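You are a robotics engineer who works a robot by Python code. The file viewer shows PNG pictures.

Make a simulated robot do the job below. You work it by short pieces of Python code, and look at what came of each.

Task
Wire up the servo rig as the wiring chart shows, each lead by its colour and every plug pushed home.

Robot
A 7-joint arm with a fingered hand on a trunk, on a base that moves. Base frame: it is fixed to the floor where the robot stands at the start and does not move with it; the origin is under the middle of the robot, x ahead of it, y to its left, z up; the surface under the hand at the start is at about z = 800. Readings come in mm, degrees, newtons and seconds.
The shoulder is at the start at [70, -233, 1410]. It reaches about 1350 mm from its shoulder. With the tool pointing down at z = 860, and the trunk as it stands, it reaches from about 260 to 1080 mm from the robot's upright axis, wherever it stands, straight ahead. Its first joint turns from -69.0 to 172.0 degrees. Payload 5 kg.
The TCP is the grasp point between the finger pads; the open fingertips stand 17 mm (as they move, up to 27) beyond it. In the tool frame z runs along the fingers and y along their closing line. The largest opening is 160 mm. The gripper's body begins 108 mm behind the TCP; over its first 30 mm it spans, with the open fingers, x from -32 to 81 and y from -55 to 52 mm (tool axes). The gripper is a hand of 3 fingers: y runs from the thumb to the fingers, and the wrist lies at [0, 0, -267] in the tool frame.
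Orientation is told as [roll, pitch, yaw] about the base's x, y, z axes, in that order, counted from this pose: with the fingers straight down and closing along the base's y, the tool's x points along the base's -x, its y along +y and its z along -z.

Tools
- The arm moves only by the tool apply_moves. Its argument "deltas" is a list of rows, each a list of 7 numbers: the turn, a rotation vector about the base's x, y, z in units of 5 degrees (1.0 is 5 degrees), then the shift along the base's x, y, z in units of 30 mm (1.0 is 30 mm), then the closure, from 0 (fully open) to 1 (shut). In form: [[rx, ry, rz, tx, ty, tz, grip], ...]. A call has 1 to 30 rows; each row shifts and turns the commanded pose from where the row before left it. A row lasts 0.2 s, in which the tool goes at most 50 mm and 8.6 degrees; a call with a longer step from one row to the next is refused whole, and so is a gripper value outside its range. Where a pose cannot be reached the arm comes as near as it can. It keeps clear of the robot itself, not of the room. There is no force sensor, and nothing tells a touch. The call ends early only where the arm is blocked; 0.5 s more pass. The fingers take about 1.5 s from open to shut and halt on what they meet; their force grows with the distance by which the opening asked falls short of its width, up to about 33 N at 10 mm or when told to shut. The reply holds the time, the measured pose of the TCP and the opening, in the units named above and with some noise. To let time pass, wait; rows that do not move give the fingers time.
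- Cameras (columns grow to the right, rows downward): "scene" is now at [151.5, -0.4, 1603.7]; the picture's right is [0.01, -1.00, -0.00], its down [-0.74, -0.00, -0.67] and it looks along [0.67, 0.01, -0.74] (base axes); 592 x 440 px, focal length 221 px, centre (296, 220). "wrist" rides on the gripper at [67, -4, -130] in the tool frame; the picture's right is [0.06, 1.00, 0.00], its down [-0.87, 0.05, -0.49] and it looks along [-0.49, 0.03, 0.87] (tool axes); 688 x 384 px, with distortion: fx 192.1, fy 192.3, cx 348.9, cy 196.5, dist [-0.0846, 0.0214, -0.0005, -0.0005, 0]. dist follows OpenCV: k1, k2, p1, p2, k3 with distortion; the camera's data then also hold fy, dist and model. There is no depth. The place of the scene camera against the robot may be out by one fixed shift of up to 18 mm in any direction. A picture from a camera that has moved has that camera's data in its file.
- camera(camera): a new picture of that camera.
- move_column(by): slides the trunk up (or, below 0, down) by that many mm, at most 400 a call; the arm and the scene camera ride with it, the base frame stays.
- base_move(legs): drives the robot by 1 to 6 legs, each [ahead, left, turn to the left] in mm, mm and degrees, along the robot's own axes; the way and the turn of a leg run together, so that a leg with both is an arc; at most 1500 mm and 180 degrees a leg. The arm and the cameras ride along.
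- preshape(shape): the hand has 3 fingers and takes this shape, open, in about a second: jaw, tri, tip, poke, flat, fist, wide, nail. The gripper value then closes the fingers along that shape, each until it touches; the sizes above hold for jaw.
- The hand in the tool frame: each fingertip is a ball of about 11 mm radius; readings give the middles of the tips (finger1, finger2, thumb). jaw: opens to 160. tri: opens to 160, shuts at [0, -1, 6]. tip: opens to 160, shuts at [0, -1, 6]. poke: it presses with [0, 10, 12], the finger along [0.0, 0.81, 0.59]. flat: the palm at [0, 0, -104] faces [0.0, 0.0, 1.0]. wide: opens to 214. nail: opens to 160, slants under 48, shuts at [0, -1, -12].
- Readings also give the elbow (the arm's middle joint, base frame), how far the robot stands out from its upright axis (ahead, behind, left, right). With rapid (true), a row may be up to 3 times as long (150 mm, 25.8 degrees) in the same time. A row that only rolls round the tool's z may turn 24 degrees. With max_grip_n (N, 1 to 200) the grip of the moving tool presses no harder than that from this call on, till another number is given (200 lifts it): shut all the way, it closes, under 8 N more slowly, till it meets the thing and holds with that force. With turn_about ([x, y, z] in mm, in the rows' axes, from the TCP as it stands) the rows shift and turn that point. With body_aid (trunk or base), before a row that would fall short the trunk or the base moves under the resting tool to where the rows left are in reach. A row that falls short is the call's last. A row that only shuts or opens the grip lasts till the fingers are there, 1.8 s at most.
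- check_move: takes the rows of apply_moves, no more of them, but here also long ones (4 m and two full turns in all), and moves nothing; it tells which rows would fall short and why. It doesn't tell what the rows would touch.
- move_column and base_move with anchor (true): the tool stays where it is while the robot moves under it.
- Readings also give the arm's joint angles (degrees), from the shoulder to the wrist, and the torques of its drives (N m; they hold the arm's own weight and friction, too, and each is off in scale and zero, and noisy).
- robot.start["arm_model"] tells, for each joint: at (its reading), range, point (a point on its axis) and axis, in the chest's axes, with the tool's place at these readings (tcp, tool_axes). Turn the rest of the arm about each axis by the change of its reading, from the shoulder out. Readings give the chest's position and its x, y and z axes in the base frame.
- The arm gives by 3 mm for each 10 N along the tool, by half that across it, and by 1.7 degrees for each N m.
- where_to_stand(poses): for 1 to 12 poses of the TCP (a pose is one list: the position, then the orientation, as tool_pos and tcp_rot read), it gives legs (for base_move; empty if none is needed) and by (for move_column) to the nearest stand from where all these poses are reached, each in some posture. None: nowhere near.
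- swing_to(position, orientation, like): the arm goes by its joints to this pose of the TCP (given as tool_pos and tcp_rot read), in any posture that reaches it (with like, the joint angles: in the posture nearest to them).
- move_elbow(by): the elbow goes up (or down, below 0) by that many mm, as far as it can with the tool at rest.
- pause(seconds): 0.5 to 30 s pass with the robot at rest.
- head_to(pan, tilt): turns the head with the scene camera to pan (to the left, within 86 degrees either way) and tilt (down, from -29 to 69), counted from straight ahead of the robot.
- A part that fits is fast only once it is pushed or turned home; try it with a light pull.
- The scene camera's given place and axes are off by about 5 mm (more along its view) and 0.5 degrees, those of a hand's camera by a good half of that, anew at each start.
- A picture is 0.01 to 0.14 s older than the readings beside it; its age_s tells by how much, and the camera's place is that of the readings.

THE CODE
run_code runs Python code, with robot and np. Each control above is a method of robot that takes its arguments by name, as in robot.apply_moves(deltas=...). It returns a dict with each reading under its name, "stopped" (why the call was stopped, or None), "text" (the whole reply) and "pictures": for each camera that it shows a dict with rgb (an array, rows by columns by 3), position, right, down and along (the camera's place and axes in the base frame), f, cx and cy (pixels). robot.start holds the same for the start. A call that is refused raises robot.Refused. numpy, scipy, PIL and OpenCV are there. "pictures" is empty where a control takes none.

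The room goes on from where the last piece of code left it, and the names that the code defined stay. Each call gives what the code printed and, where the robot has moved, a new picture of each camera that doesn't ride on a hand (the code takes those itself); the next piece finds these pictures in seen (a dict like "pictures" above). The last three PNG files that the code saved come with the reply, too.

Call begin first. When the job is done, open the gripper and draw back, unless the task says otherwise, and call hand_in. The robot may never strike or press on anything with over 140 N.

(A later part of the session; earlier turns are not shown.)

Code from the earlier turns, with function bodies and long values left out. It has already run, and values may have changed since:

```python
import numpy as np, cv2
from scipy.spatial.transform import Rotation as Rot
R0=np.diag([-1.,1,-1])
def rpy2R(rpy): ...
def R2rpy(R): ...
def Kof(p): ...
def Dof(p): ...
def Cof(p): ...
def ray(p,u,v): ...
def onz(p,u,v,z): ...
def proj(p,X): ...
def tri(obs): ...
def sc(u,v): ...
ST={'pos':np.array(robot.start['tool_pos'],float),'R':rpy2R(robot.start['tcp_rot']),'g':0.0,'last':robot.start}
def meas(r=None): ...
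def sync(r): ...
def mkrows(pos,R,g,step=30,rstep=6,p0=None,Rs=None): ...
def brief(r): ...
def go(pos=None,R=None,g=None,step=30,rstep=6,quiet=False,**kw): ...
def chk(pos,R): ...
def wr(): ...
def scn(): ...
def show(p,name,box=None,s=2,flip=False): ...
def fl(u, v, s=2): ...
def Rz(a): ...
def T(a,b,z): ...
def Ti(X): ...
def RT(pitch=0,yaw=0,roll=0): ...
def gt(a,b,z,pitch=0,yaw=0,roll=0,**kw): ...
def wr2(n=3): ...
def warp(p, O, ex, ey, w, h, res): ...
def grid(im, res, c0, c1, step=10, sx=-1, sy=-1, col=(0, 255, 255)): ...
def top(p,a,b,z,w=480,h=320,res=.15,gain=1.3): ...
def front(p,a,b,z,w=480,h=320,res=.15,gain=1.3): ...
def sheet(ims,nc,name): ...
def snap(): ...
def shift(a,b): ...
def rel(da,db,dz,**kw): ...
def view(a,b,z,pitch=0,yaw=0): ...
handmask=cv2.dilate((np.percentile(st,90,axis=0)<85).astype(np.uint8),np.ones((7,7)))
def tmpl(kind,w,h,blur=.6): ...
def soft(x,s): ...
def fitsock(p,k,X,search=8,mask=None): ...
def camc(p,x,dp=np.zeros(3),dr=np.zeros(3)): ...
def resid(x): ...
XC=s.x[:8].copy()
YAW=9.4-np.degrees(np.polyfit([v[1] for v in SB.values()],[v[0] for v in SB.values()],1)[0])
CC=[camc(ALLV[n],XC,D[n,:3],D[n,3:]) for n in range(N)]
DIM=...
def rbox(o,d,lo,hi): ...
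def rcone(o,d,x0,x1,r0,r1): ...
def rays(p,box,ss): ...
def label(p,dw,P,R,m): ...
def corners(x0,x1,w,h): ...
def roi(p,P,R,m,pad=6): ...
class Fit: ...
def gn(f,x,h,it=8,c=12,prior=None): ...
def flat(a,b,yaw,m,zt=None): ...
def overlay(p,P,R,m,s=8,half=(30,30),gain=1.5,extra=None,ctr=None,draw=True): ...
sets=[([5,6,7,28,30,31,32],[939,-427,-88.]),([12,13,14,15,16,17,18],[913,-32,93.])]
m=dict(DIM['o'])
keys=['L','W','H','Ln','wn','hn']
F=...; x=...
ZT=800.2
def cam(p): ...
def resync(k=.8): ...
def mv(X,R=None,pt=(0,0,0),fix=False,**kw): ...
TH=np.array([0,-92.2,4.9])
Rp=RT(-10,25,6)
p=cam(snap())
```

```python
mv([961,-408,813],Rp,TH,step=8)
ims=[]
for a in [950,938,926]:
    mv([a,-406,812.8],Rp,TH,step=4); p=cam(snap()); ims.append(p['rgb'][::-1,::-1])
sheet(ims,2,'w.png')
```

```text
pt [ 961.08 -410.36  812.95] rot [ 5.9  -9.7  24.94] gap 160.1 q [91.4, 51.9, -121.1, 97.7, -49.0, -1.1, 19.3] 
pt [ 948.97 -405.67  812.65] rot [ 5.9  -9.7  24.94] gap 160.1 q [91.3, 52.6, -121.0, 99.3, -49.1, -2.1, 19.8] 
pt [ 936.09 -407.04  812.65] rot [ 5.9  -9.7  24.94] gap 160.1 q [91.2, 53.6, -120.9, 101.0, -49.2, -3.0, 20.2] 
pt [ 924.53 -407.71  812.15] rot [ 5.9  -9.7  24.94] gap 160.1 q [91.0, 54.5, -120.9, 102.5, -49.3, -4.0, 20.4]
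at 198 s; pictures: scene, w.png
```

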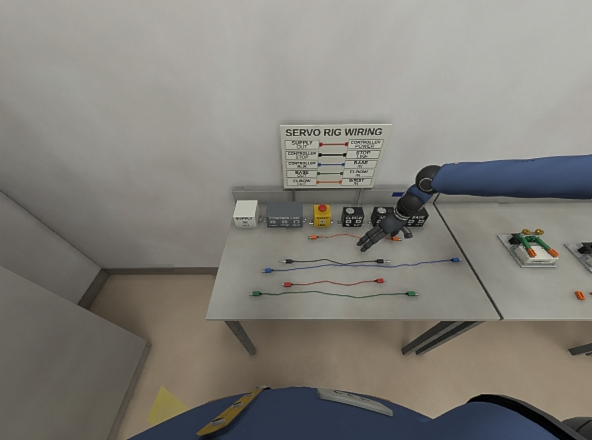

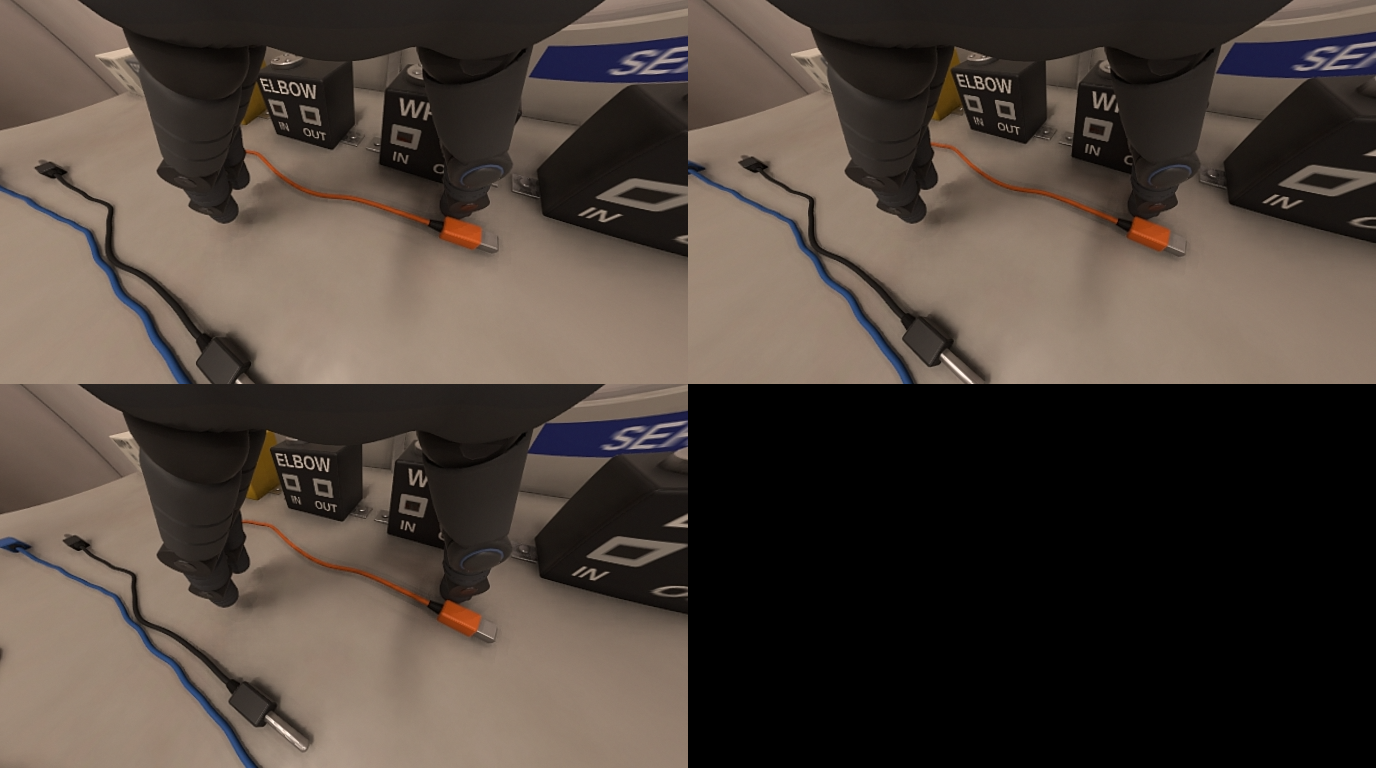

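```python
mv([900,-403,812.8],Rp,TH,step=4); p=cam(snap()); ims=[p['rgb'][::-1,::-1]]
mv([906,-403,830],Rp,TH,step=8); mv([906,-403,910],Rp,TH)
mv([935,-52,910],Rp,TH,fix=True); mv([940,-52,850],Rp,TH,fix=True)
p=cam(snap()); ims.append(p['rgb'][::-1,::-1])
sheet(ims,2,'w.png')
def fitflat(ps,x0,m,mask=None,it=5,reps=2):
    x=np.array(x0,float)
    for rep in range(reps):
        F=[Fit(p,*flat(*x,m),m,mask) for p in ps]
        x,e=gn(lambda x:np.concatenate([f.res(*flat(*x,m),m) for f in F]),x,[.25,.25,.8],it=it)
    return x,e
x,e=fitflat([p],[913.8,-31.2,93.8],DIM['o'],handmask); print(x,e)
sheet([overlay(p,*flat(*x,DIM['o']),DIM['o'],6,(80,60))],1,'w2.png')
```

```text
pt [ 899.35 -404.15  814.05] rot [ 5.9  -9.7  24.84] gap 160.1 q [91.9, 56.1, -121.9, 106.2, -49.2, -5.8, 21.7] 
pt [ 904.92 -404.81  829.2 ] rot [ 6.   -9.7  24.84] gap 160.1 q [92.9, 56.1, -121.1, 106.2, -50.7, -4.7, 22.0] 
pt [ 905.56 -404.6   910.4 ] rot [ 6.   -9.7  24.84] gap 160.1 q [99.6, 58.3, -119.1, 110.3, -57.4, -1.5, 24.8] 
pt [934.2  -52.09 909.43] rot [  5.8  -10.1   24.84] gap 160.1 q [95.0, 25.7, -112.1, 105.5, -59.0, -5.9, 53.1] 
pt [939.44 -52.92 850.48] rot [  5.9  -10.2   25.44] gap 160.1 q [90.6, 24.6, -114.3, 101.7, -55.3, -8.6, 49.4] 
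[914.31 -29.69  94.56] 10.102164899067189
at 208 s; pictures: scene, w.png, w2.png
```

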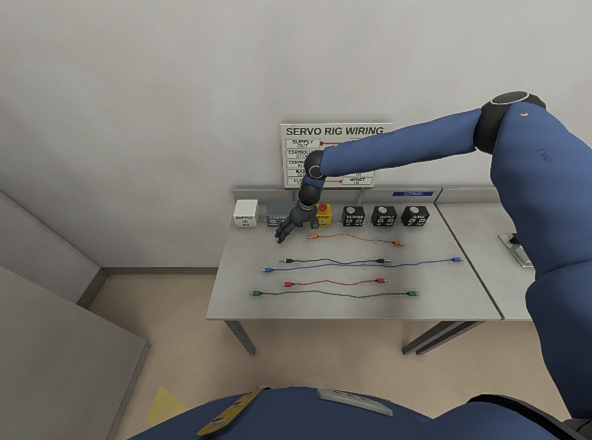

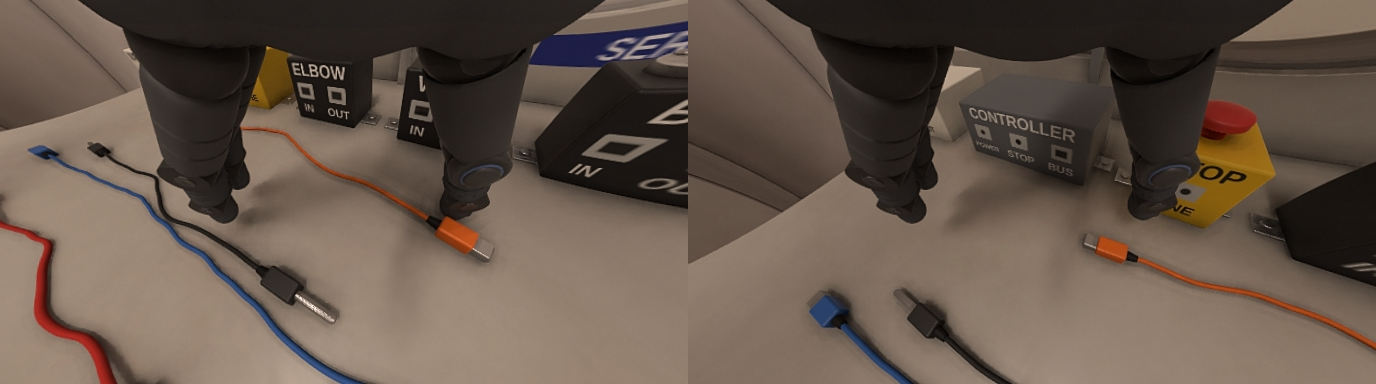

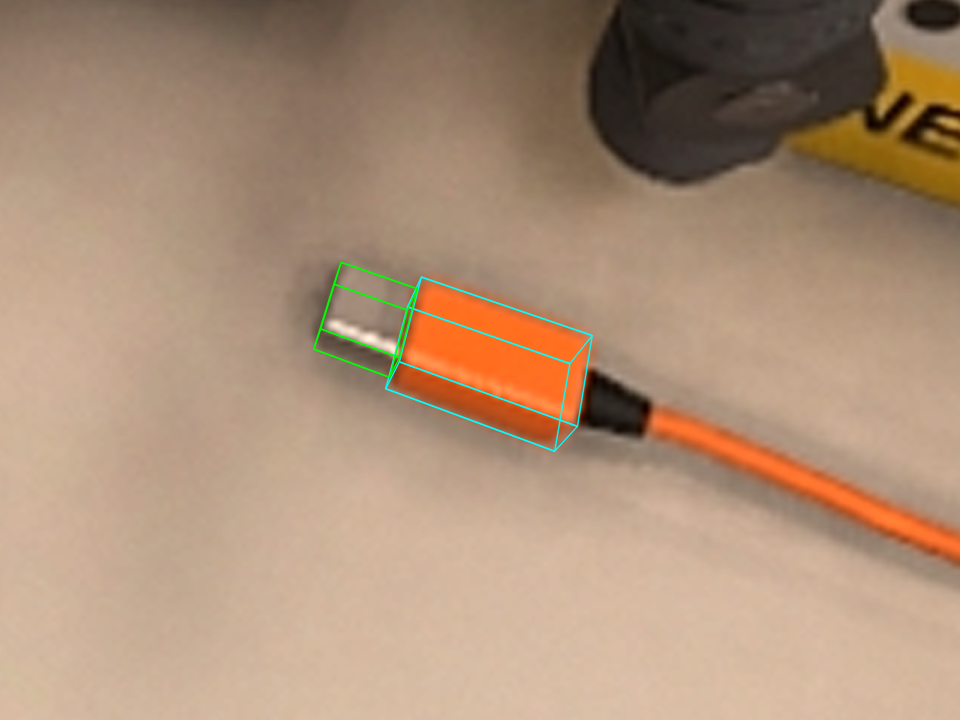

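```python
mv([940,-51,813],Rp,TH,step=8)
mv([903,-53,812.8],Rp,TH,step=4)
mv([909,-53,830],Rp,TH,step=8); mv([900,-53,920],Rp,TH)
mv([860,-50,930],RT(0,60))
r=robot.preshape(shape='tip'); ST['g']=0; ST['last']=r
go(g=1-40/160)
mv([880,-50,900],RT(0,110),fix=True)
p=cam(snap()); show(p,'w.png',flip=True)
```

```text
pt [941.18 -51.39 813.67] rot [  5.9  -10.1   25.44] gap 160.1 q [87.7, 23.9, -114.9, 99.4, -53.7, -10.1, 47.4] 
pt [902.75 -55.51 814.78] rot [  5.9  -10.2   25.44] gap 160.1 q [87.9, 25.1, -115.4, 104.6, -53.9, -12.9, 50.5] 
pt [908.37 -53.38 831.48] rot [  5.9  -10.2   25.44] gap 160.1 q [88.5, 25.1, -115.0, 104.3, -54.4, -12.0, 50.5] 
pt [901.58 -55.41 920.38] rot [  5.9  -10.3   25.44] gap 160.1 q [93.2, 27.0, -111.3, 109.6, -59.7, -9.2, 54.7] 
pt [859.46 -52.15 930.2 ] rot [ 0.4  -0.1  60.04] gap 160.1 q [97.5, 26.3, -117.1, 106.0, -65.2, 0.1, 18.4] 
t=220.0 pos=[856.8, 85.2, 930.7] rot=[0.3, 0.0, 69.1] gap=39.3 q=[97.6, 26.3, -117.1, 106.0, -65.3, 0.2, 18.6] stopped=None
pt [877.83 -50.65 899.3 ] rot [  0.2    0.2  109.94] gap 40.8 q [98.5, 23.0, -123.3, 102.3, -59.5, 1.3, -32.3]
at 223 s; pictures: scene, w.png
```

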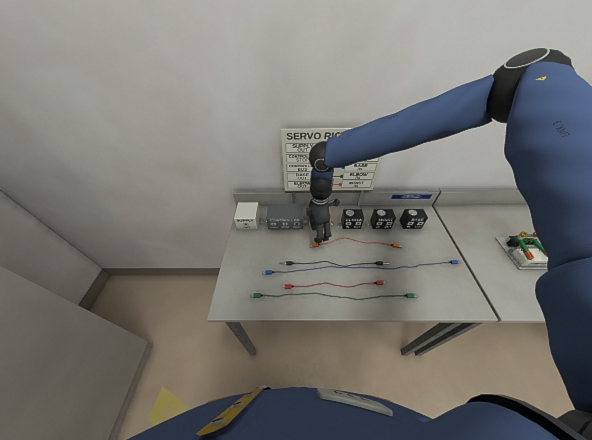

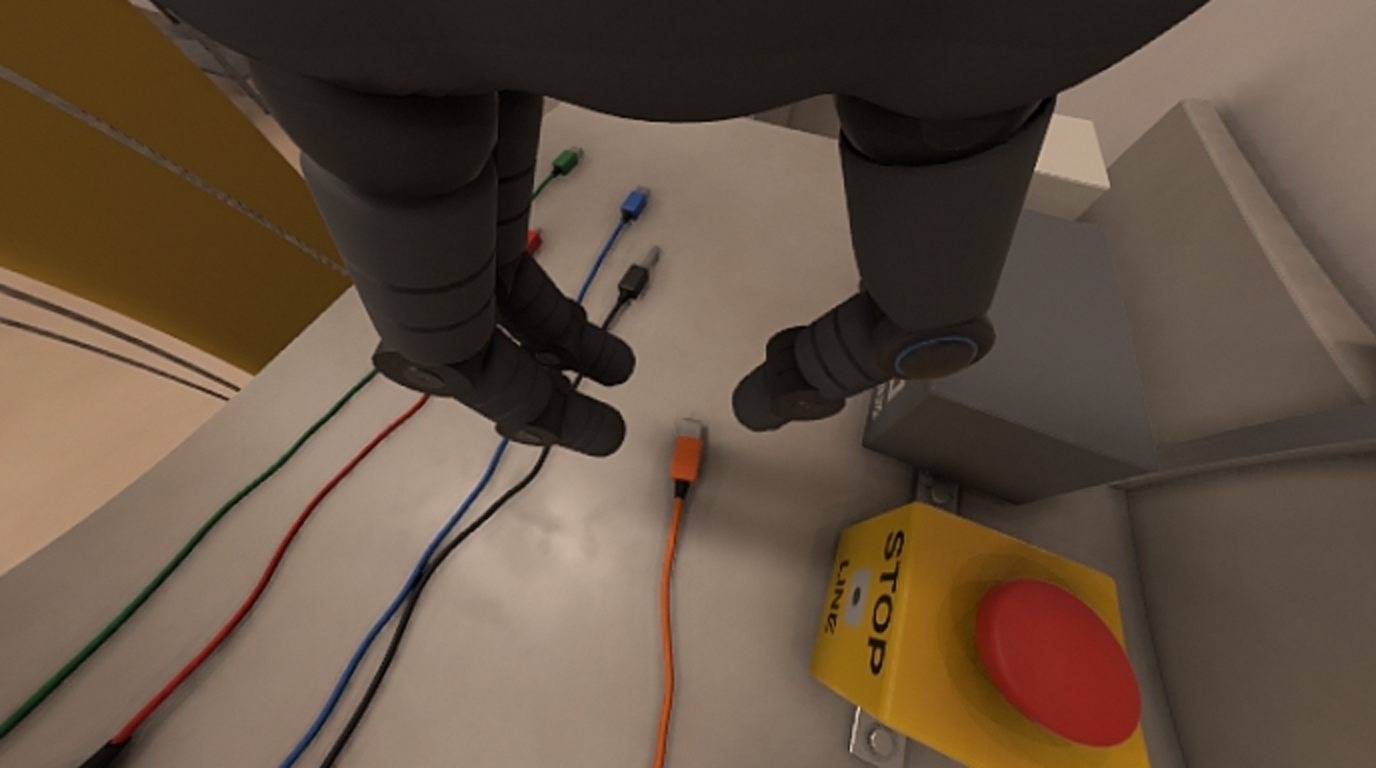

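```python
def darkmask(p,th=70): return None
def guess(p,u1,v1,u2,v2,m,s=2):
    # two points of the flipped picture: middle of the body, and a point on the relief/cable behind it
    A=Ti(onz(p,*fl(u1,v1,s),ZT+m['H']*.7)); B=Ti(onz(p,*fl(u2,v2,s),ZT+m['H']*.5)); d=(A-B)[:2]; d/=np.linalg.norm(d)
    return np.r_[A[:2]+d*m['L']/2,np.degrees(np.arctan2(d[1],d[0]))]
m=DIM['o']
x,e=fitflat([p],guess(p,686,458,680,497,m),m); print(x,e)
def grasp_pose(x,m,th=15,ut=-19.5,z=816.3):
    s,c=np.sin(np.radians(th)),np.cos(np.radians(th))
    cc=((m['W']+23-15*s)/c-23)/2
    thumb=np.array([0,-(cc+12)])
    sh=thumb+np.array([s,c])*(12+m['W']/2)-ut*np.array([c,-s])   # shoulder in (forward,left) of the hand
    y=x[2]+th; P=x[:2]-Rz(y)[:2,:2]@sh
    return np.r_[P,z],y,sh
G,y,sh=grasp_pose(x,m); print(G,y,sh)
go(g=1-28/160)
mv([G[0],G[1],840],RT(0,y),fix=True)
p=cam(snap()); x,e=fitflat([p],x,m); print(x,e)
G,y,sh=grasp_pose(x,m); print(G,y,Ti(p['tp']))
sheet([overlay(p,*flat(*x,m),m,8,(70,50))],1,'w2.png')
```

```text
[877.49 -34.7  105.65] 14.67403151823281
[885.89 -57.43 816.3 ] 120.65286332406652 [23.84 -4.36]
t=224.2 pos=[874.7, 89.8, 898.9] rot=[0.2, 0.2, 119.1] gap=26.5 q=[98.4, 23.0, -123.3, 102.3, -59.4, 1.3, -32.4] stopped=None
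pt [887.01 -58.41 840.2 ] rot [  0.1    0.   120.94] gap 26.9 q [94.2, 22.6, -124.5, 98.5, -57.1, -1.0, -46.0] 
[877.61 -34.19 106.27] 21.24876351394827
[886.26 -56.83 816.3 ] 121.2708770793904 [886.38 -57.68 840.64]
at 226 s; pictures: scene, w2.png
```

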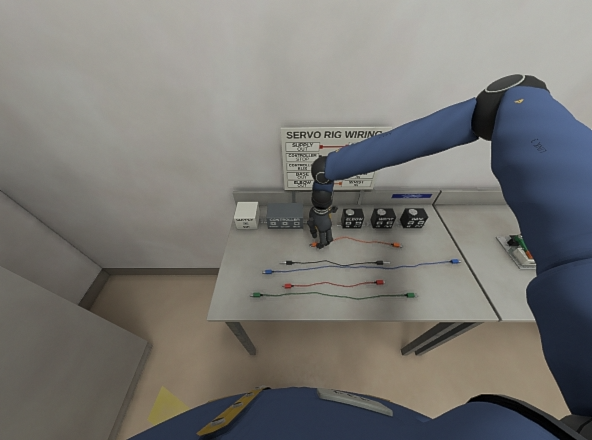

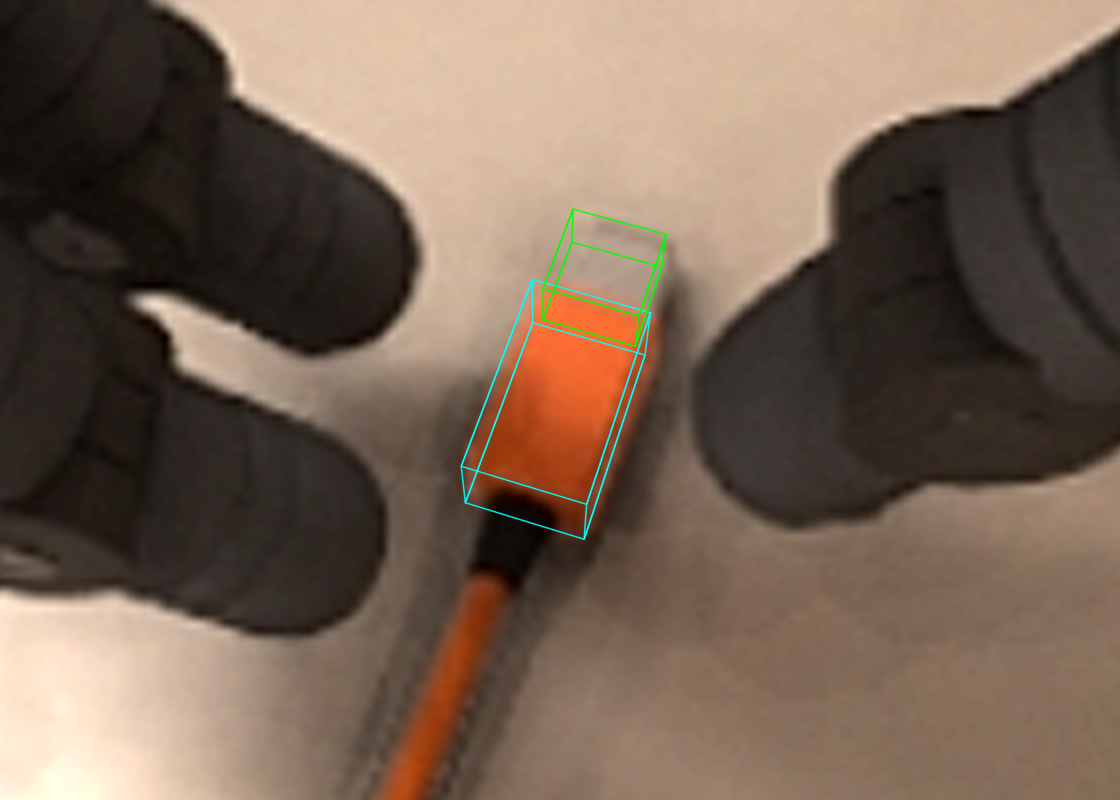

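```python
tc=np.array([1,.85,.72]);tc/=np.linalg.norm(tc)
class Fit:
    def __init__(s,p,P,R,m,mask=None,ss=4,blur=.7,band=2,lum=None):
        s.p=p;s.box=b=roi(p,P,R,m);s.ss=ss;s.dw=rays(p,b,ss);s.blur=blur
        im=p['rgb'][b[1]:b[3],b[0]:b[2]].astype(float)
        lum=m.get('lum',.25) if lum is None else lum
        Y=im@tc; ch=(im-Y[...,None]*tc)/(Y[...,None]+60)*220
        s.im=np.dstack([ch,lum*150*np.log(Y+15)])
        l=label(p,s.dw,P,R,m)[ss//2::ss,ss//2::ss]
        s.m=cv2.dilate(((l>0)&(l<8)).astype(np.uint8),np.ones((2*band+1,)*2))>0
        s.m&=cv2.dilate((l==8).astype(np.uint8),np.ones((3,3)))==0
        if mask is not None: s.m&=mask[b[1]:b[3],b[0]:b[2]]==0
        j,i=np.nonzero(s.m); s.i=(i-i.mean())/20; s.j=(j-j.mean())/20
    def res(s,P,R,m):
        l=label(s.p,s.dw,P,R,m);h,w=s.m.shape
        A=np.stack([cv2.GaussianBlur(cv2.resize((l==k).astype(np.float32),(w,h),interpolation=cv2.INTER_AREA),(5,5),s.blur)[s.m] for k in range(9)],1).astype(float)
        A=np.c_[A,A[:,[0,3]]*s.i[:,None],A[:,[0,3]]*s.j[:,None]]
        y=s.im[s.m]; y=y-y.mean(0); c=np.linalg.solve(A.T@A+.05*np.eye(A.shape[1]),A.T@y); return (y-A@c).ravel()
x,e=fitflat([p],x,m,reps=3); print(x,e)
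ims=[overlay(p,*flat(*x,m),m,8,(45,45))]
G,y,sh=grasp_pose(x,m); print(G,y)
mv([G[0],G[1],824],RT(0,y),step=8)
mv([G[0],G[1],818],step=4)
mv(G,step=4)
p=cam(snap()); x2,e=fitflat([p],x,m); print(x2,e,Ti(p['tp']))
ims.append(overlay(p,*flat(*x2,m),m,8,(45,45)))
sheet(ims,2,'w2.png')
```

```text
[879.24 -34.28 103.66] 3.8063656161824526
[886.85 -57.29 816.3 ] 118.65987014479785
pt [888.01 -58.47 824.5 ] rot [  0.    -0.1  118.54] gap 26.9 q [92.7, 22.5, -124.5, 97.3, -56.5, -1.9, -44.6] 
pt [887.24 -58.25 818.8 ] rot [ -0.1    0.   118.54] gap 26.9 q [92.3, 22.4, -124.6, 97.0, -56.3, -2.1, -44.8] 
pt [887.24 -58.25 818.7 ] rot [ -0.1    0.   118.54] gap 27.0 q [92.3, 22.4, -124.6, 96.9, -56.3, -2.0, -44.8] 
[879.35 -35.06 103.38] 4.295559280148507 [887.28 -58.63 818.99]
at 228 s; pictures: scene, w2.png
```

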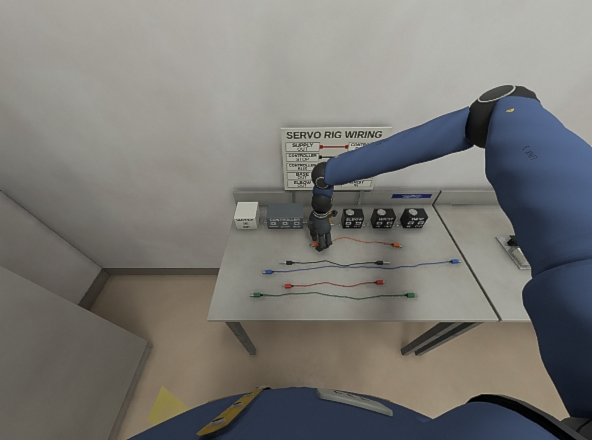

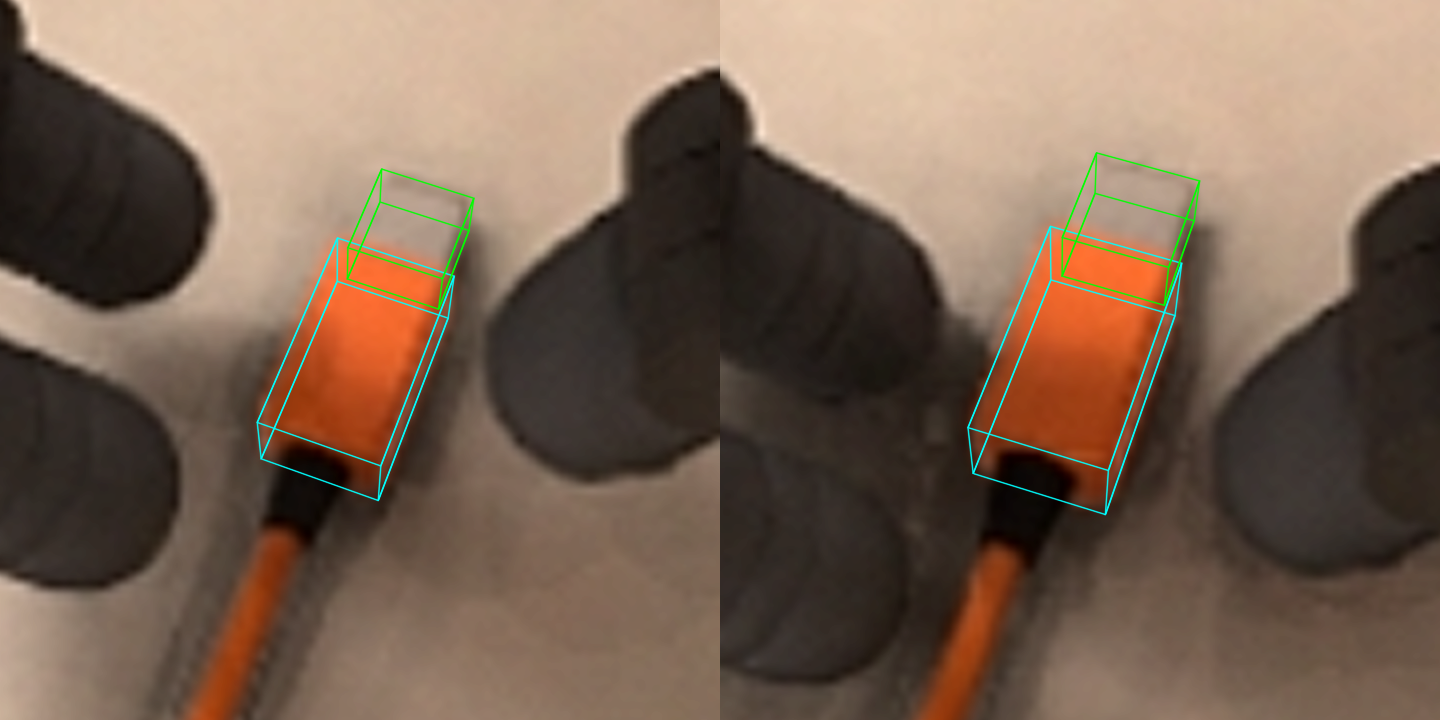

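```python
mv([G[0],G[1],818],step=4)
r=go(g=1,max_grip_n=10); print(r['fingertips'])
r=robot.pause(seconds=0.5); ST['last']=r; print(brief(r),r['fingertips'])
p=cam(snap()); ims=[overlay(p,*flat(*x2,m),m,8,(45,45))]
r=mv([G[0],G[1],835],step=3); print(r['fingertips'])
p1=cam(snap())
def totool(p,P,R): return p['tR'].T@(P-p['tp']),p['tR'].T@R
def fromtool(p,Pt,Rt): return p['tp']+p['tR']@Pt,p['tR']@Rt
Pt,Rt=totool(p,*flat(*x2,m))
ims.append(overlay(p1,*fromtool(p1,Pt,Rt),m,8,(45,45)))
sheet(ims,2,'w2.png')
```

```text
pt [887.   -56.59 818.5 ] rot [ -0.1    0.   118.54] gap 28.8 q [92.3, 22.3, -124.5, 96.9, -56.3, -2.1, -44.7] 
t=229.1 pos=[884.8, 85.6, 819.0] rot=[-0.3, 0.0, 127.7] gap=7.7 q=[92.3, 22.4, -124.5, 97.0, -56.3, -2.2, -44.7] stopped=None
[[15.4, 16.1, 7.4], [-14.5, 16.2, 7.2], [-0.3, -16.5, 5.3]]
t=229.7 pos=[884.3, 85.1, 819.0] rot=[0.1, 0.1, 127.6] gap=6.4 q=[92.3, 22.3, -124.5, 96.9, -56.4, -2.1, -44.7] stopped=None [[15.4, 10.2, 6.8], [-15.9, 17.8, 5.9], [0.3, -18.2, 5.3]]
pt [886.74 -58.17 835.5 ] rot [ -0.2    0.   118.54] gap 1.1 q [93.4, 22.9, -124.0, 98.1, -57.2, -1.6, -44.3] 
[[14.8, 4.4, 5.2], [-15.1, 7.9, 3.9], [0.0, -8.3, 2.8]]
at 231 s; pictures: scene, w2.png
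```

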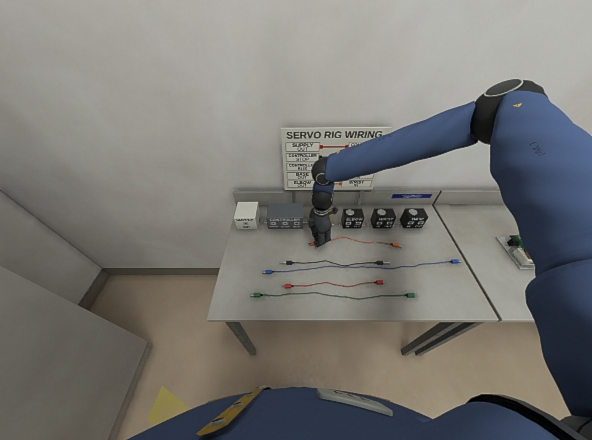

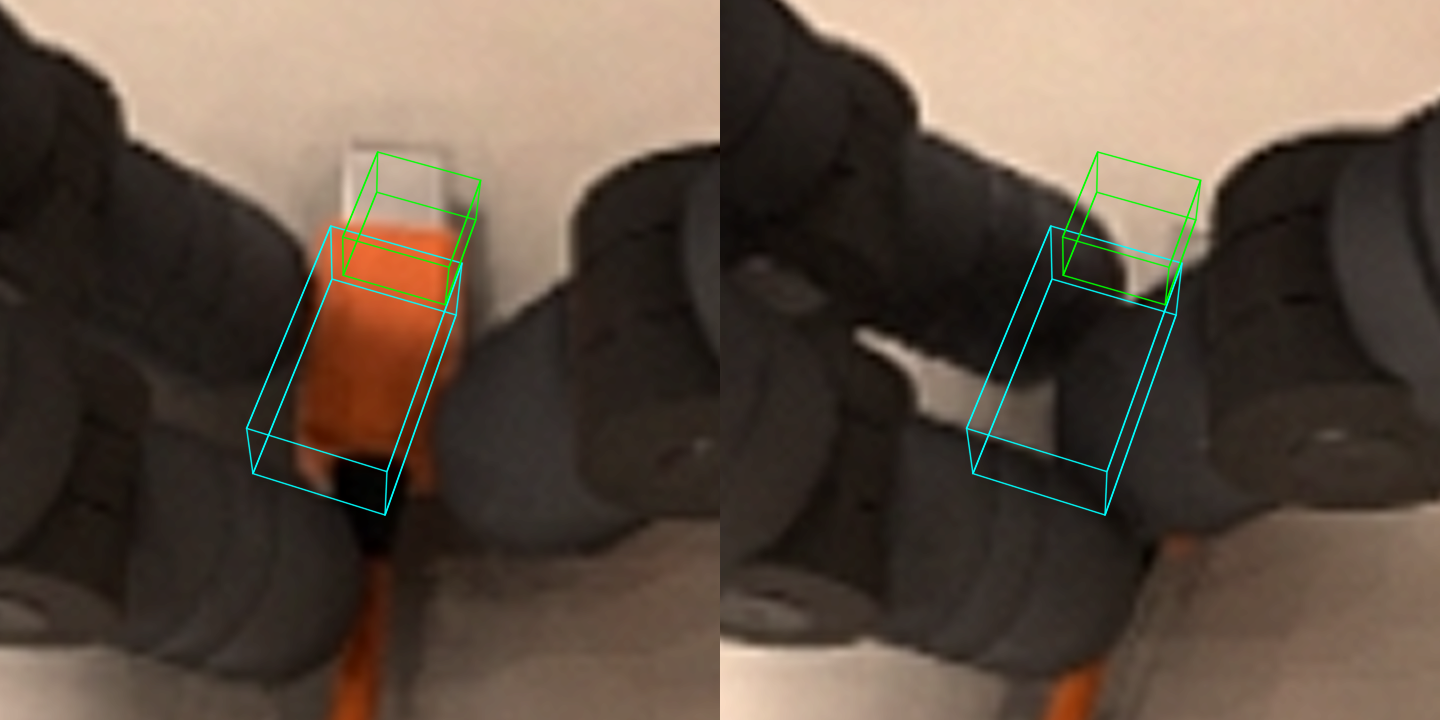

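```python
mv([870,-57,915],step=20)
r=robot.preshape(shape='nail'); ST['g']=0; ST['last']=r
r=go(g=1-27/160,max_grip_n=200); print(r['fingertips'])
mv([880,-57,870],RT(0,115),fix=True)
p=cam(snap()); show(p,'w.png',flip=True)
x,e=fitflat([p],x2+[-1,0,10],m,reps=3); print(x,e)
sheet([overlay(p,*flat(*x,m),m,8,(80,60))],1,'w2.png')
```

```text
pt [869.54 -56.2  914.8 ] rot [ -0.3   -0.1  118.54] gap 0.1 q [98.6, 25.2, -120.9, 104.6, -61.8, 0.6, -40.6] 
t=236.4 pos=[867.7, 83.0, 915.1] rot=[-0.2, 0.0, 127.7] gap=28.1 q=[98.6, 25.2, -120.9, 104.6, -61.8, 0.7, -40.7] stopped=None
[[15.5, 23.8, -12.2], [-14.8, 24.8, -11.2], [0.0, -26.4, -12.9]]
pt [879.43 -57.7  869.9 ] rot [ -0.2    0.   114.94] gap 27.9 q [94.8, 24.3, -121.4, 100.9, -60.3, -1.4, -39.5] 
[884.12 -31.09 104.89] 4.03571738389817
at 238 s; pictures: scene, w.png, w2.png
```

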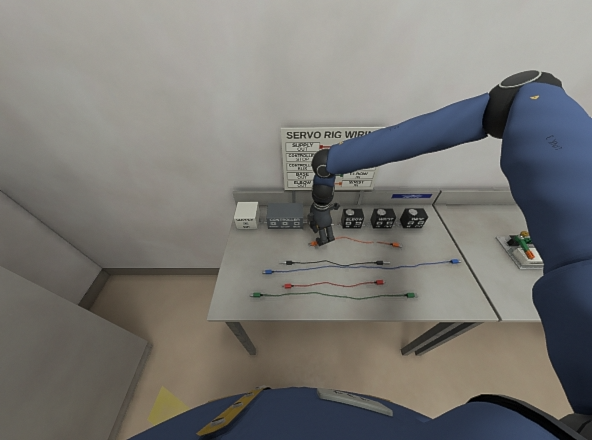

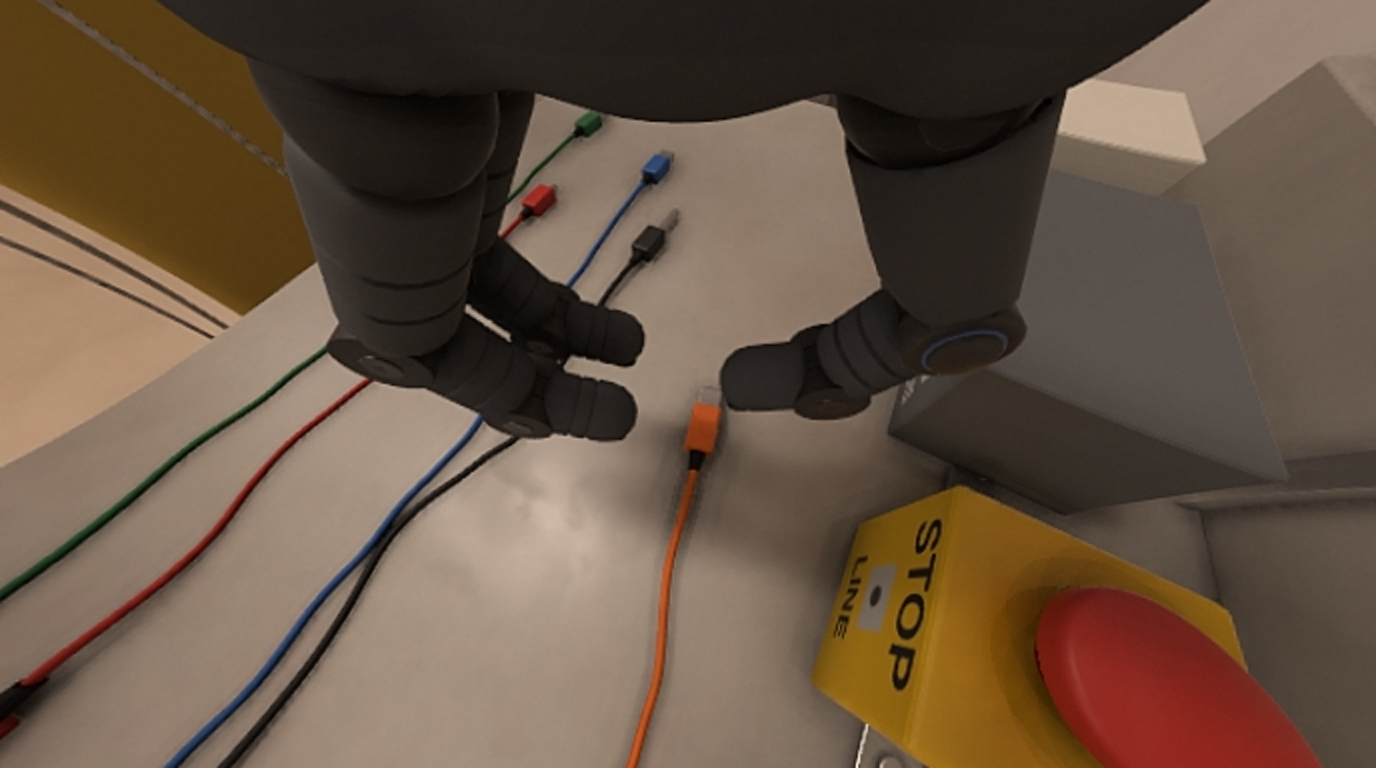

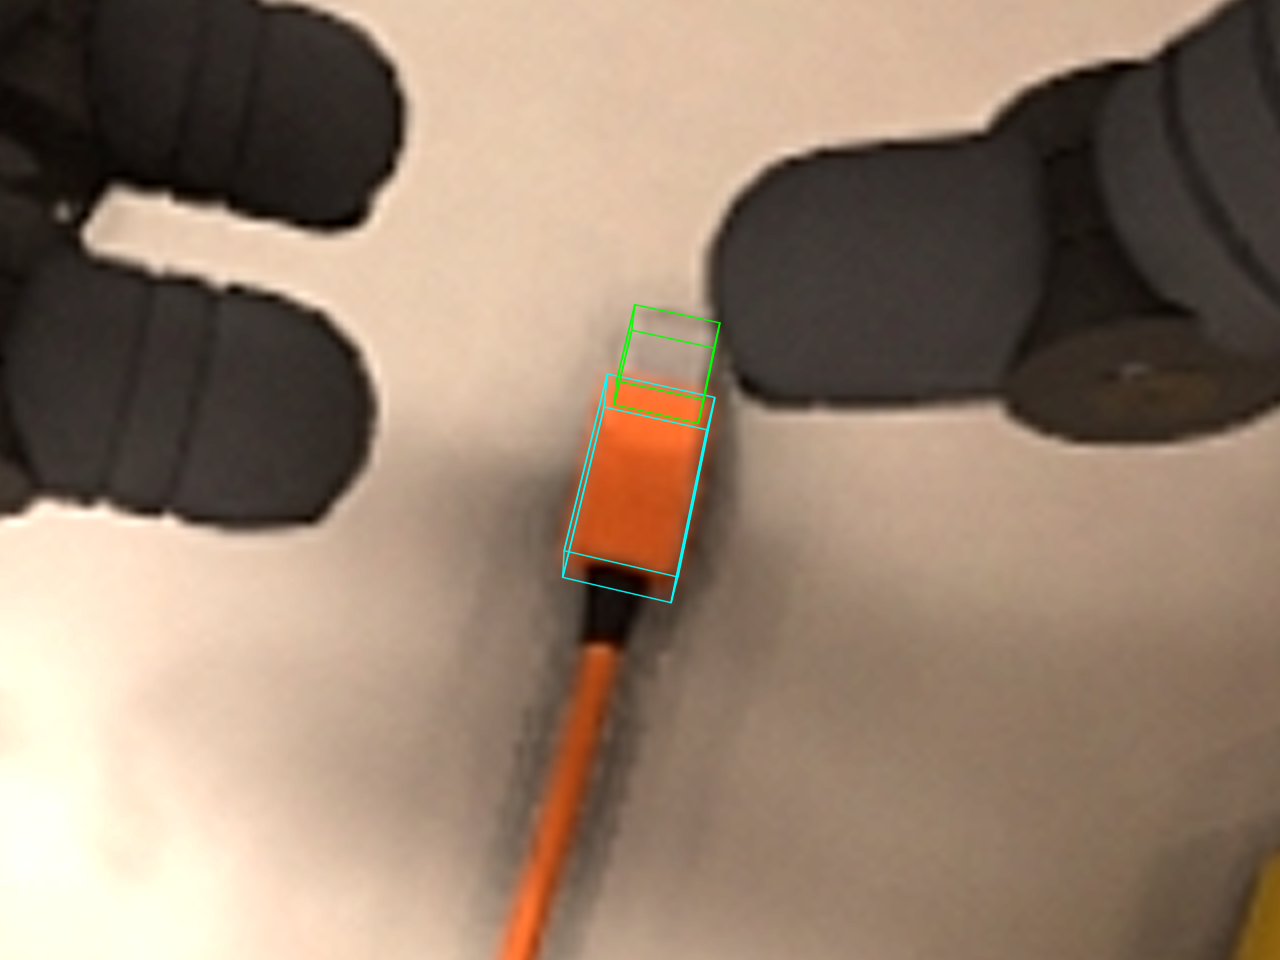

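```python
G,y,sh=grasp_pose(x,m,th=6,ut=-19.5); print(G,y,sh)
mv([G[0],G[1],825],RT(0,y),fix=True,step=15)
p=cam(snap()); x,e=fitflat([p],x,m); print(x,e)
G,y,sh=grasp_pose(x,m,th=6,ut=-19.5); print(G,y,Ti(p['tp']))
for z in [810,805,803,801,799.5,798]:
    r=mv([G[0],G[1],z],RT(0,y),step=5); print('   ',z,Ti(cam(wr())['tp']),r['fingertips'])
p=cam(snap()); x2,e=fitflat([p],x,m); print(x2,e)
sheet([overlay(p,*flat(*x2,m),m,8,(80,60))],1,'w2.png')
```

```text
[890.39 -51.62 816.3 ] 110.88645139410647 [21.42 -1.46]
pt [890.87 -52.65 824.9 ] rot [  0.     0.1  110.74] gap 27.9 q [91.0, 22.7, -121.5, 96.3, -59.2, -2.8, -37.7] 
[885.22 -31.11 104.61] 4.543613565274302
[891.4  -51.67 816.3 ] 110.61497956958598 [891.2  -52.51 824.36]
pt [892.98 -52.18 810.7 ] rot [  0.1    0.1  110.74] gap 27.9 q [89.9, 22.4, -121.8, 95.1, -58.5, -3.2, -38.4] 
    810 [894.09 -52.92 810.62] [[15.5, 23.8, -12.2], [-14.8, 24.8, -11.2], [0.0, -26.4, -12.9]]
pt [890.72 -51.11 805.5 ] rot [  0.     0.1  110.74] gap 27.9 q [89.5, 22.3, -121.9, 94.9, -58.3, -3.5, -38.5] 
    805 [891.92 -52.88 805.41] [[15.5, 23.8, -12.2], [-14.8, 24.8, -11.2], [0.0, -26.4, -12.9]]
pt [891.12 -52.39 803.6 ] rot [  0.     0.1  110.74] gap 27.9 q [89.4, 22.3, -121.9, 94.8, -58.2, -3.5, -38.6] 
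    803 [892.56 -51.65 802.5 ] [[15.5, 23.8, -12.2], [-14.8, 24.8, -11.2], [0.0, -26.4, -12.9]]
pt [892.91 -51.97 800.3 ] rot [  0.     0.1  110.74] gap 27.9 q [89.2, 22.2, -121.9, 94.4, -58.1, -3.5, -38.8] 
    801 [893.21 -51.98 801.74] [[15.5, 23.8, -12.2], [-14.8, 24.8, -11.2], [0.0, -26.4, -12.9]]
pt [892.4 -52.6 799.6] rot [  0.     0.1  110.74] gap 27.9 q [89.1, 22.1, -121.9, 94.4, -58.1, -3.6, -38.8] 
    799.5 [892.23 -51.95 800.05] [[15.5, 23.8, -12.2], [-14.8, 24.8, -11.2], [0.0, -26.4, -12.9]]
pt [891.41 -51.83 799.1 ] rot [  0.     0.1  110.74] gap 27.9 q [89.0, 22.2, -121.9, 94.5, -58.0, -3.8, -38.8] 
    798 [891.47 -51.84 799.48] [[15.5, 23.8, -12.2], [-15.0, 23.6, -11.7], [0.0, -26.4, -12.9]]
[884.89 -29.89 104.53] 4.971554006343838
at 243 s; pictures: scene, w2.png
```

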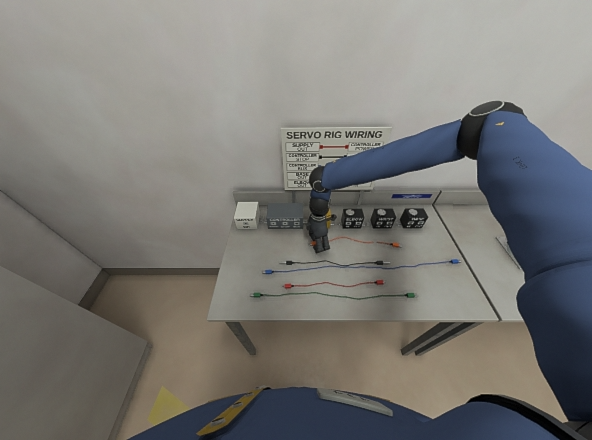

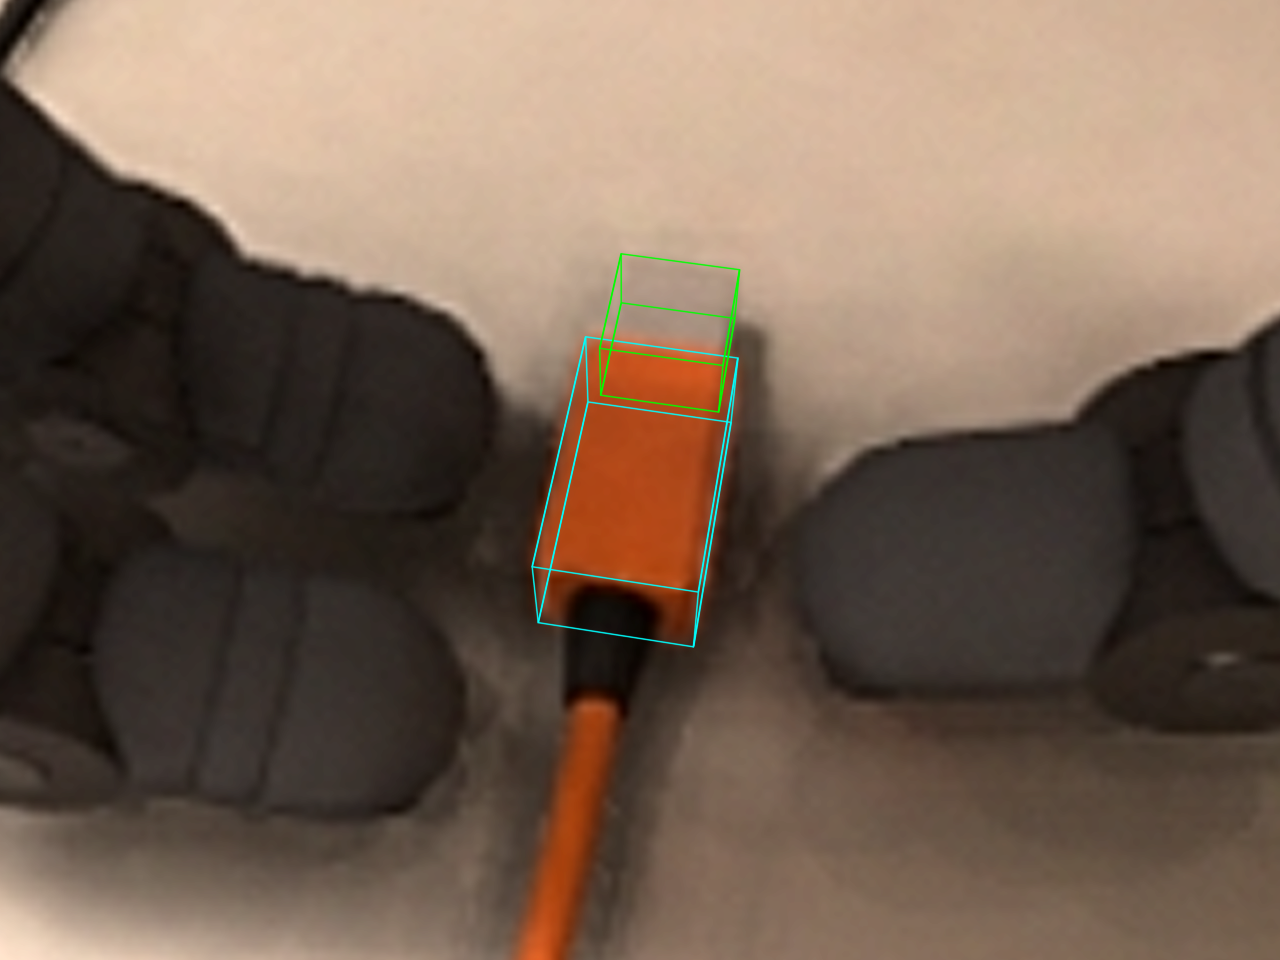

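```python
r=mv([G[0],G[1],796.5],step=5); print(Ti(cam(wr())['tp']),r['fingertips'])
r=go(g=1,max_grip_n=6); print(r['fingertips'])
r=robot.pause(seconds=1); ST['last']=r; print(brief(r),r['fingertips'])
p=cam(snap()); ims=[overlay(p,*flat(*x2,m),m,8,(45,45))]
r=mv([G[0],G[1],815],step=4); print(r['fingertips'])
p1=cam(snap())
Pt,Rt=totool(p,*flat(*x2,m))
ims.append(overlay(p1,*fromtool(p1,Pt,Rt),m,8,(45,45)))
sheet(ims,2,'w2.png')
```

```text
pt [891.41 -51.83 798.9 ] rot [  0.     0.1  110.74] gap 28.0 q [89.0, 22.2, -121.9, 94.5, -58.0, -3.8, -38.8] 
[891.5  -51.84 799.27] [[15.5, 23.8, -12.2], [-15.0, 23.6, -11.7], [-0.3, -25.3, -12.2]]
t=244.1 pos=[889.4, 91.4, 798.0] rot=[-0.1, 0.1, 119.9] gap=16.5 q=[88.9, 22.2, -121.9, 94.4, -58.0, -3.8, -38.8] stopped=None
[[15.2, 16.7, -11.8], [-15.7, 17.8, -11.5], [-0.2, -20.4, -12.5]]
t=245.2 pos=[889.1, 91.2, 798.0] rot=[0.0, 0.1, 119.9] gap=8.9 q=[88.9, 22.2, -122.0, 94.4, -58.0, -3.8, -38.8] stopped=None [[15.4, 11.6, -12.1], [-14.8, 14.1, -11.8], [0.5, -18.3, -13.9]]
pt [892.44 -53.01 816.3 ] rot [  0.     0.1  110.74] gap 8.5 q [90.1, 22.7, -121.3, 95.5, -59.0, -3.2, -38.3] 
[[15.4, 11.6, -12.1], [-14.8, 14.1, -11.8], [0.5, -18.3, -13.9]]
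at 247 s; pictures: scene, w2.png
```

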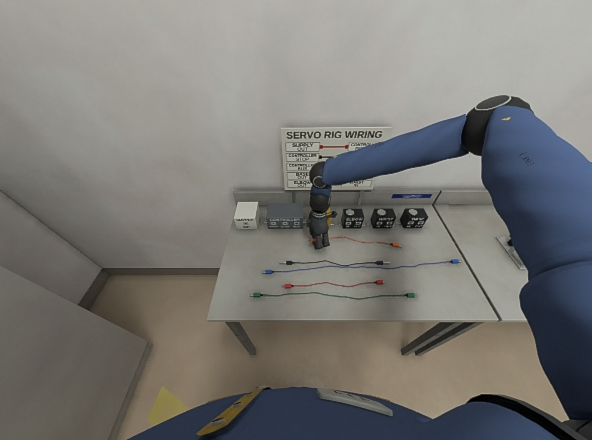

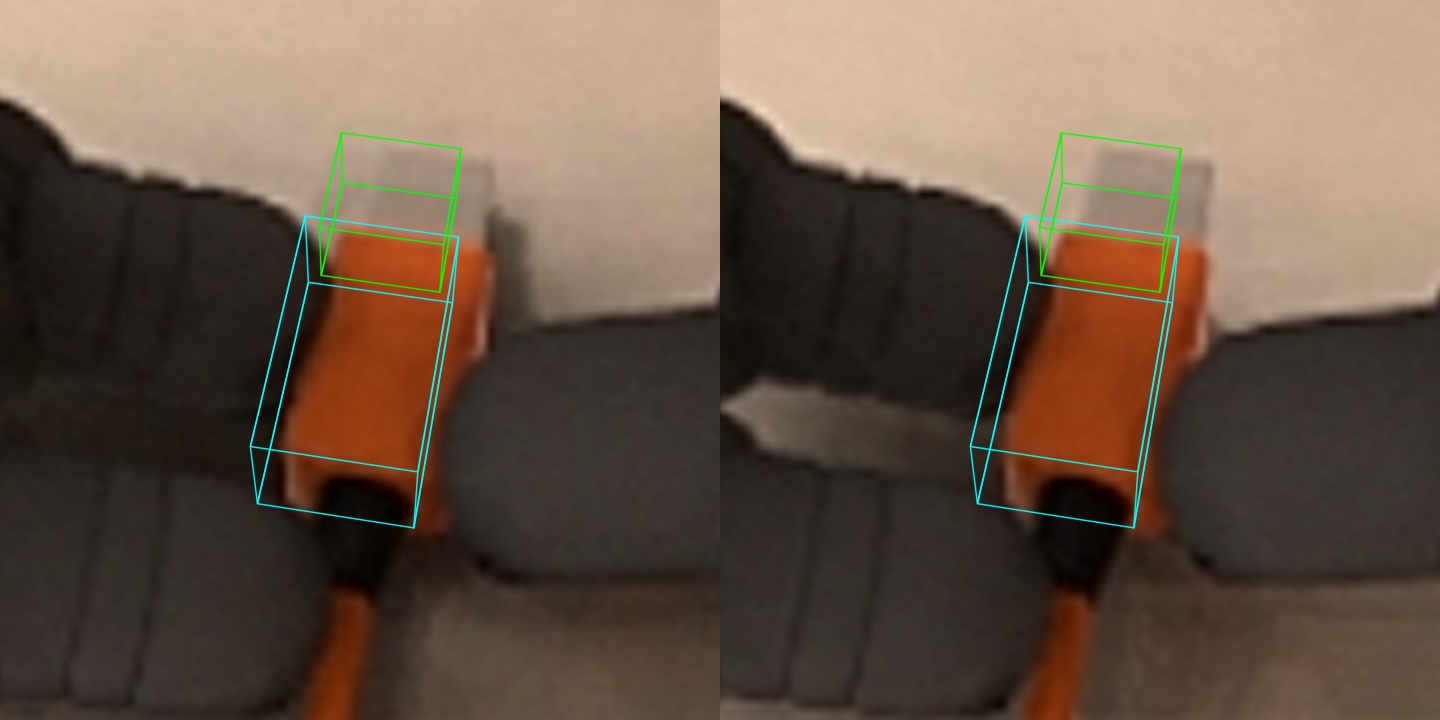

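```python
def fmask(p,P,R,m,th=80):
    im=cv2.GaussianBlur(p['rgb'].astype(float),(3,3),.5); Y=im@tc; ch=np.linalg.norm(im-Y[...,None]*tc,axis=-1)
    k=((Y<th*1.5)&(ch<m.get('ch',22))).astype(np.uint8)
    b=roi(p,P,R,m); l=label(p,rays(p,b,1),P,R,m)
    keep=np.zeros_like(k); keep[b[1]:b[3],b[0]:b[2]]=cv2.dilate((l==7).astype(np.uint8),np.ones((3,3)))
    k=k&(1-keep)
    k=cv2.morphologyEx(k,cv2.MORPH_OPEN,np.ones((4,4)))
    return cv2.dilate(k,np.ones((3,3)))&(1-keep)
def pert(P,R,x,m):
    c=np.array([-m['L']/2,0,0]); R2=R@Rot.from_rotvec(x[3:],degrees=True).as_matrix()
    return P+R@c+R@x[:3]-R2@c,R2
def fit6(ps,Pt,Rt,m,reps=3,sig=(3,3,3,15,8,8),masks=None,lum=None):
    x=np.zeros(6)
    for rep in range(reps):
        F=[]
        for n,p in enumerate(ps):
            P,R=fromtool(p,*pert(Pt,Rt,x,m)); F.append(Fit(p,P,R,m,fmask(p,P,R,m) if masks is None else masks[n],lum=lum))
        x,e=gn(lambda x:np.concatenate([f.res(*fromtool(f.p,*pert(Pt,Rt,x,m)),m) for f in F]),x,[.25,.25,.3,1.5,1.2,.8],it=6,prior=(np.zeros(6),sig))
    return (*pert(Pt,Rt,x,m),e)
def desc(Pt,Rt):
    # shoulder (forward,left,up) from the TCP; roll, pitch, yaw of the plug with the hand pointing down
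    return np.r_[R0@Pt,Rot.from_matrix(R0@Rt).as_euler('xyz',degrees=True)]
print(desc(Pt,Rt))
Pt0=Pt+R0@[-1,-3,0]
Pt1,Rt1,e=fit6([p1],Pt0,Rt,m,reps=4); print(desc(Pt1,Rt1),e)
Pt2,Rt2,e=fit6([p],Pt0,Rt,m,reps=4); print(desc(Pt2,Rt2),e)
sheet([overlay(p1,*fromtool(p1,Pt1,Rt1),m,12,(30,36),2,draw=d) for d in(0,1)],2,'w2.png')
```

```text
[23.33 -0.6   7.79  0.02 -0.21 -6.23]
[24.02 -4.33  5.79 -3.75 -4.41 -8.82] 3.518500288273652
[23.57 -4.59  6.51 -5.06 -3.98 -9.08] 3.3649363756957493
at 247 s; pictures: w2.png
```

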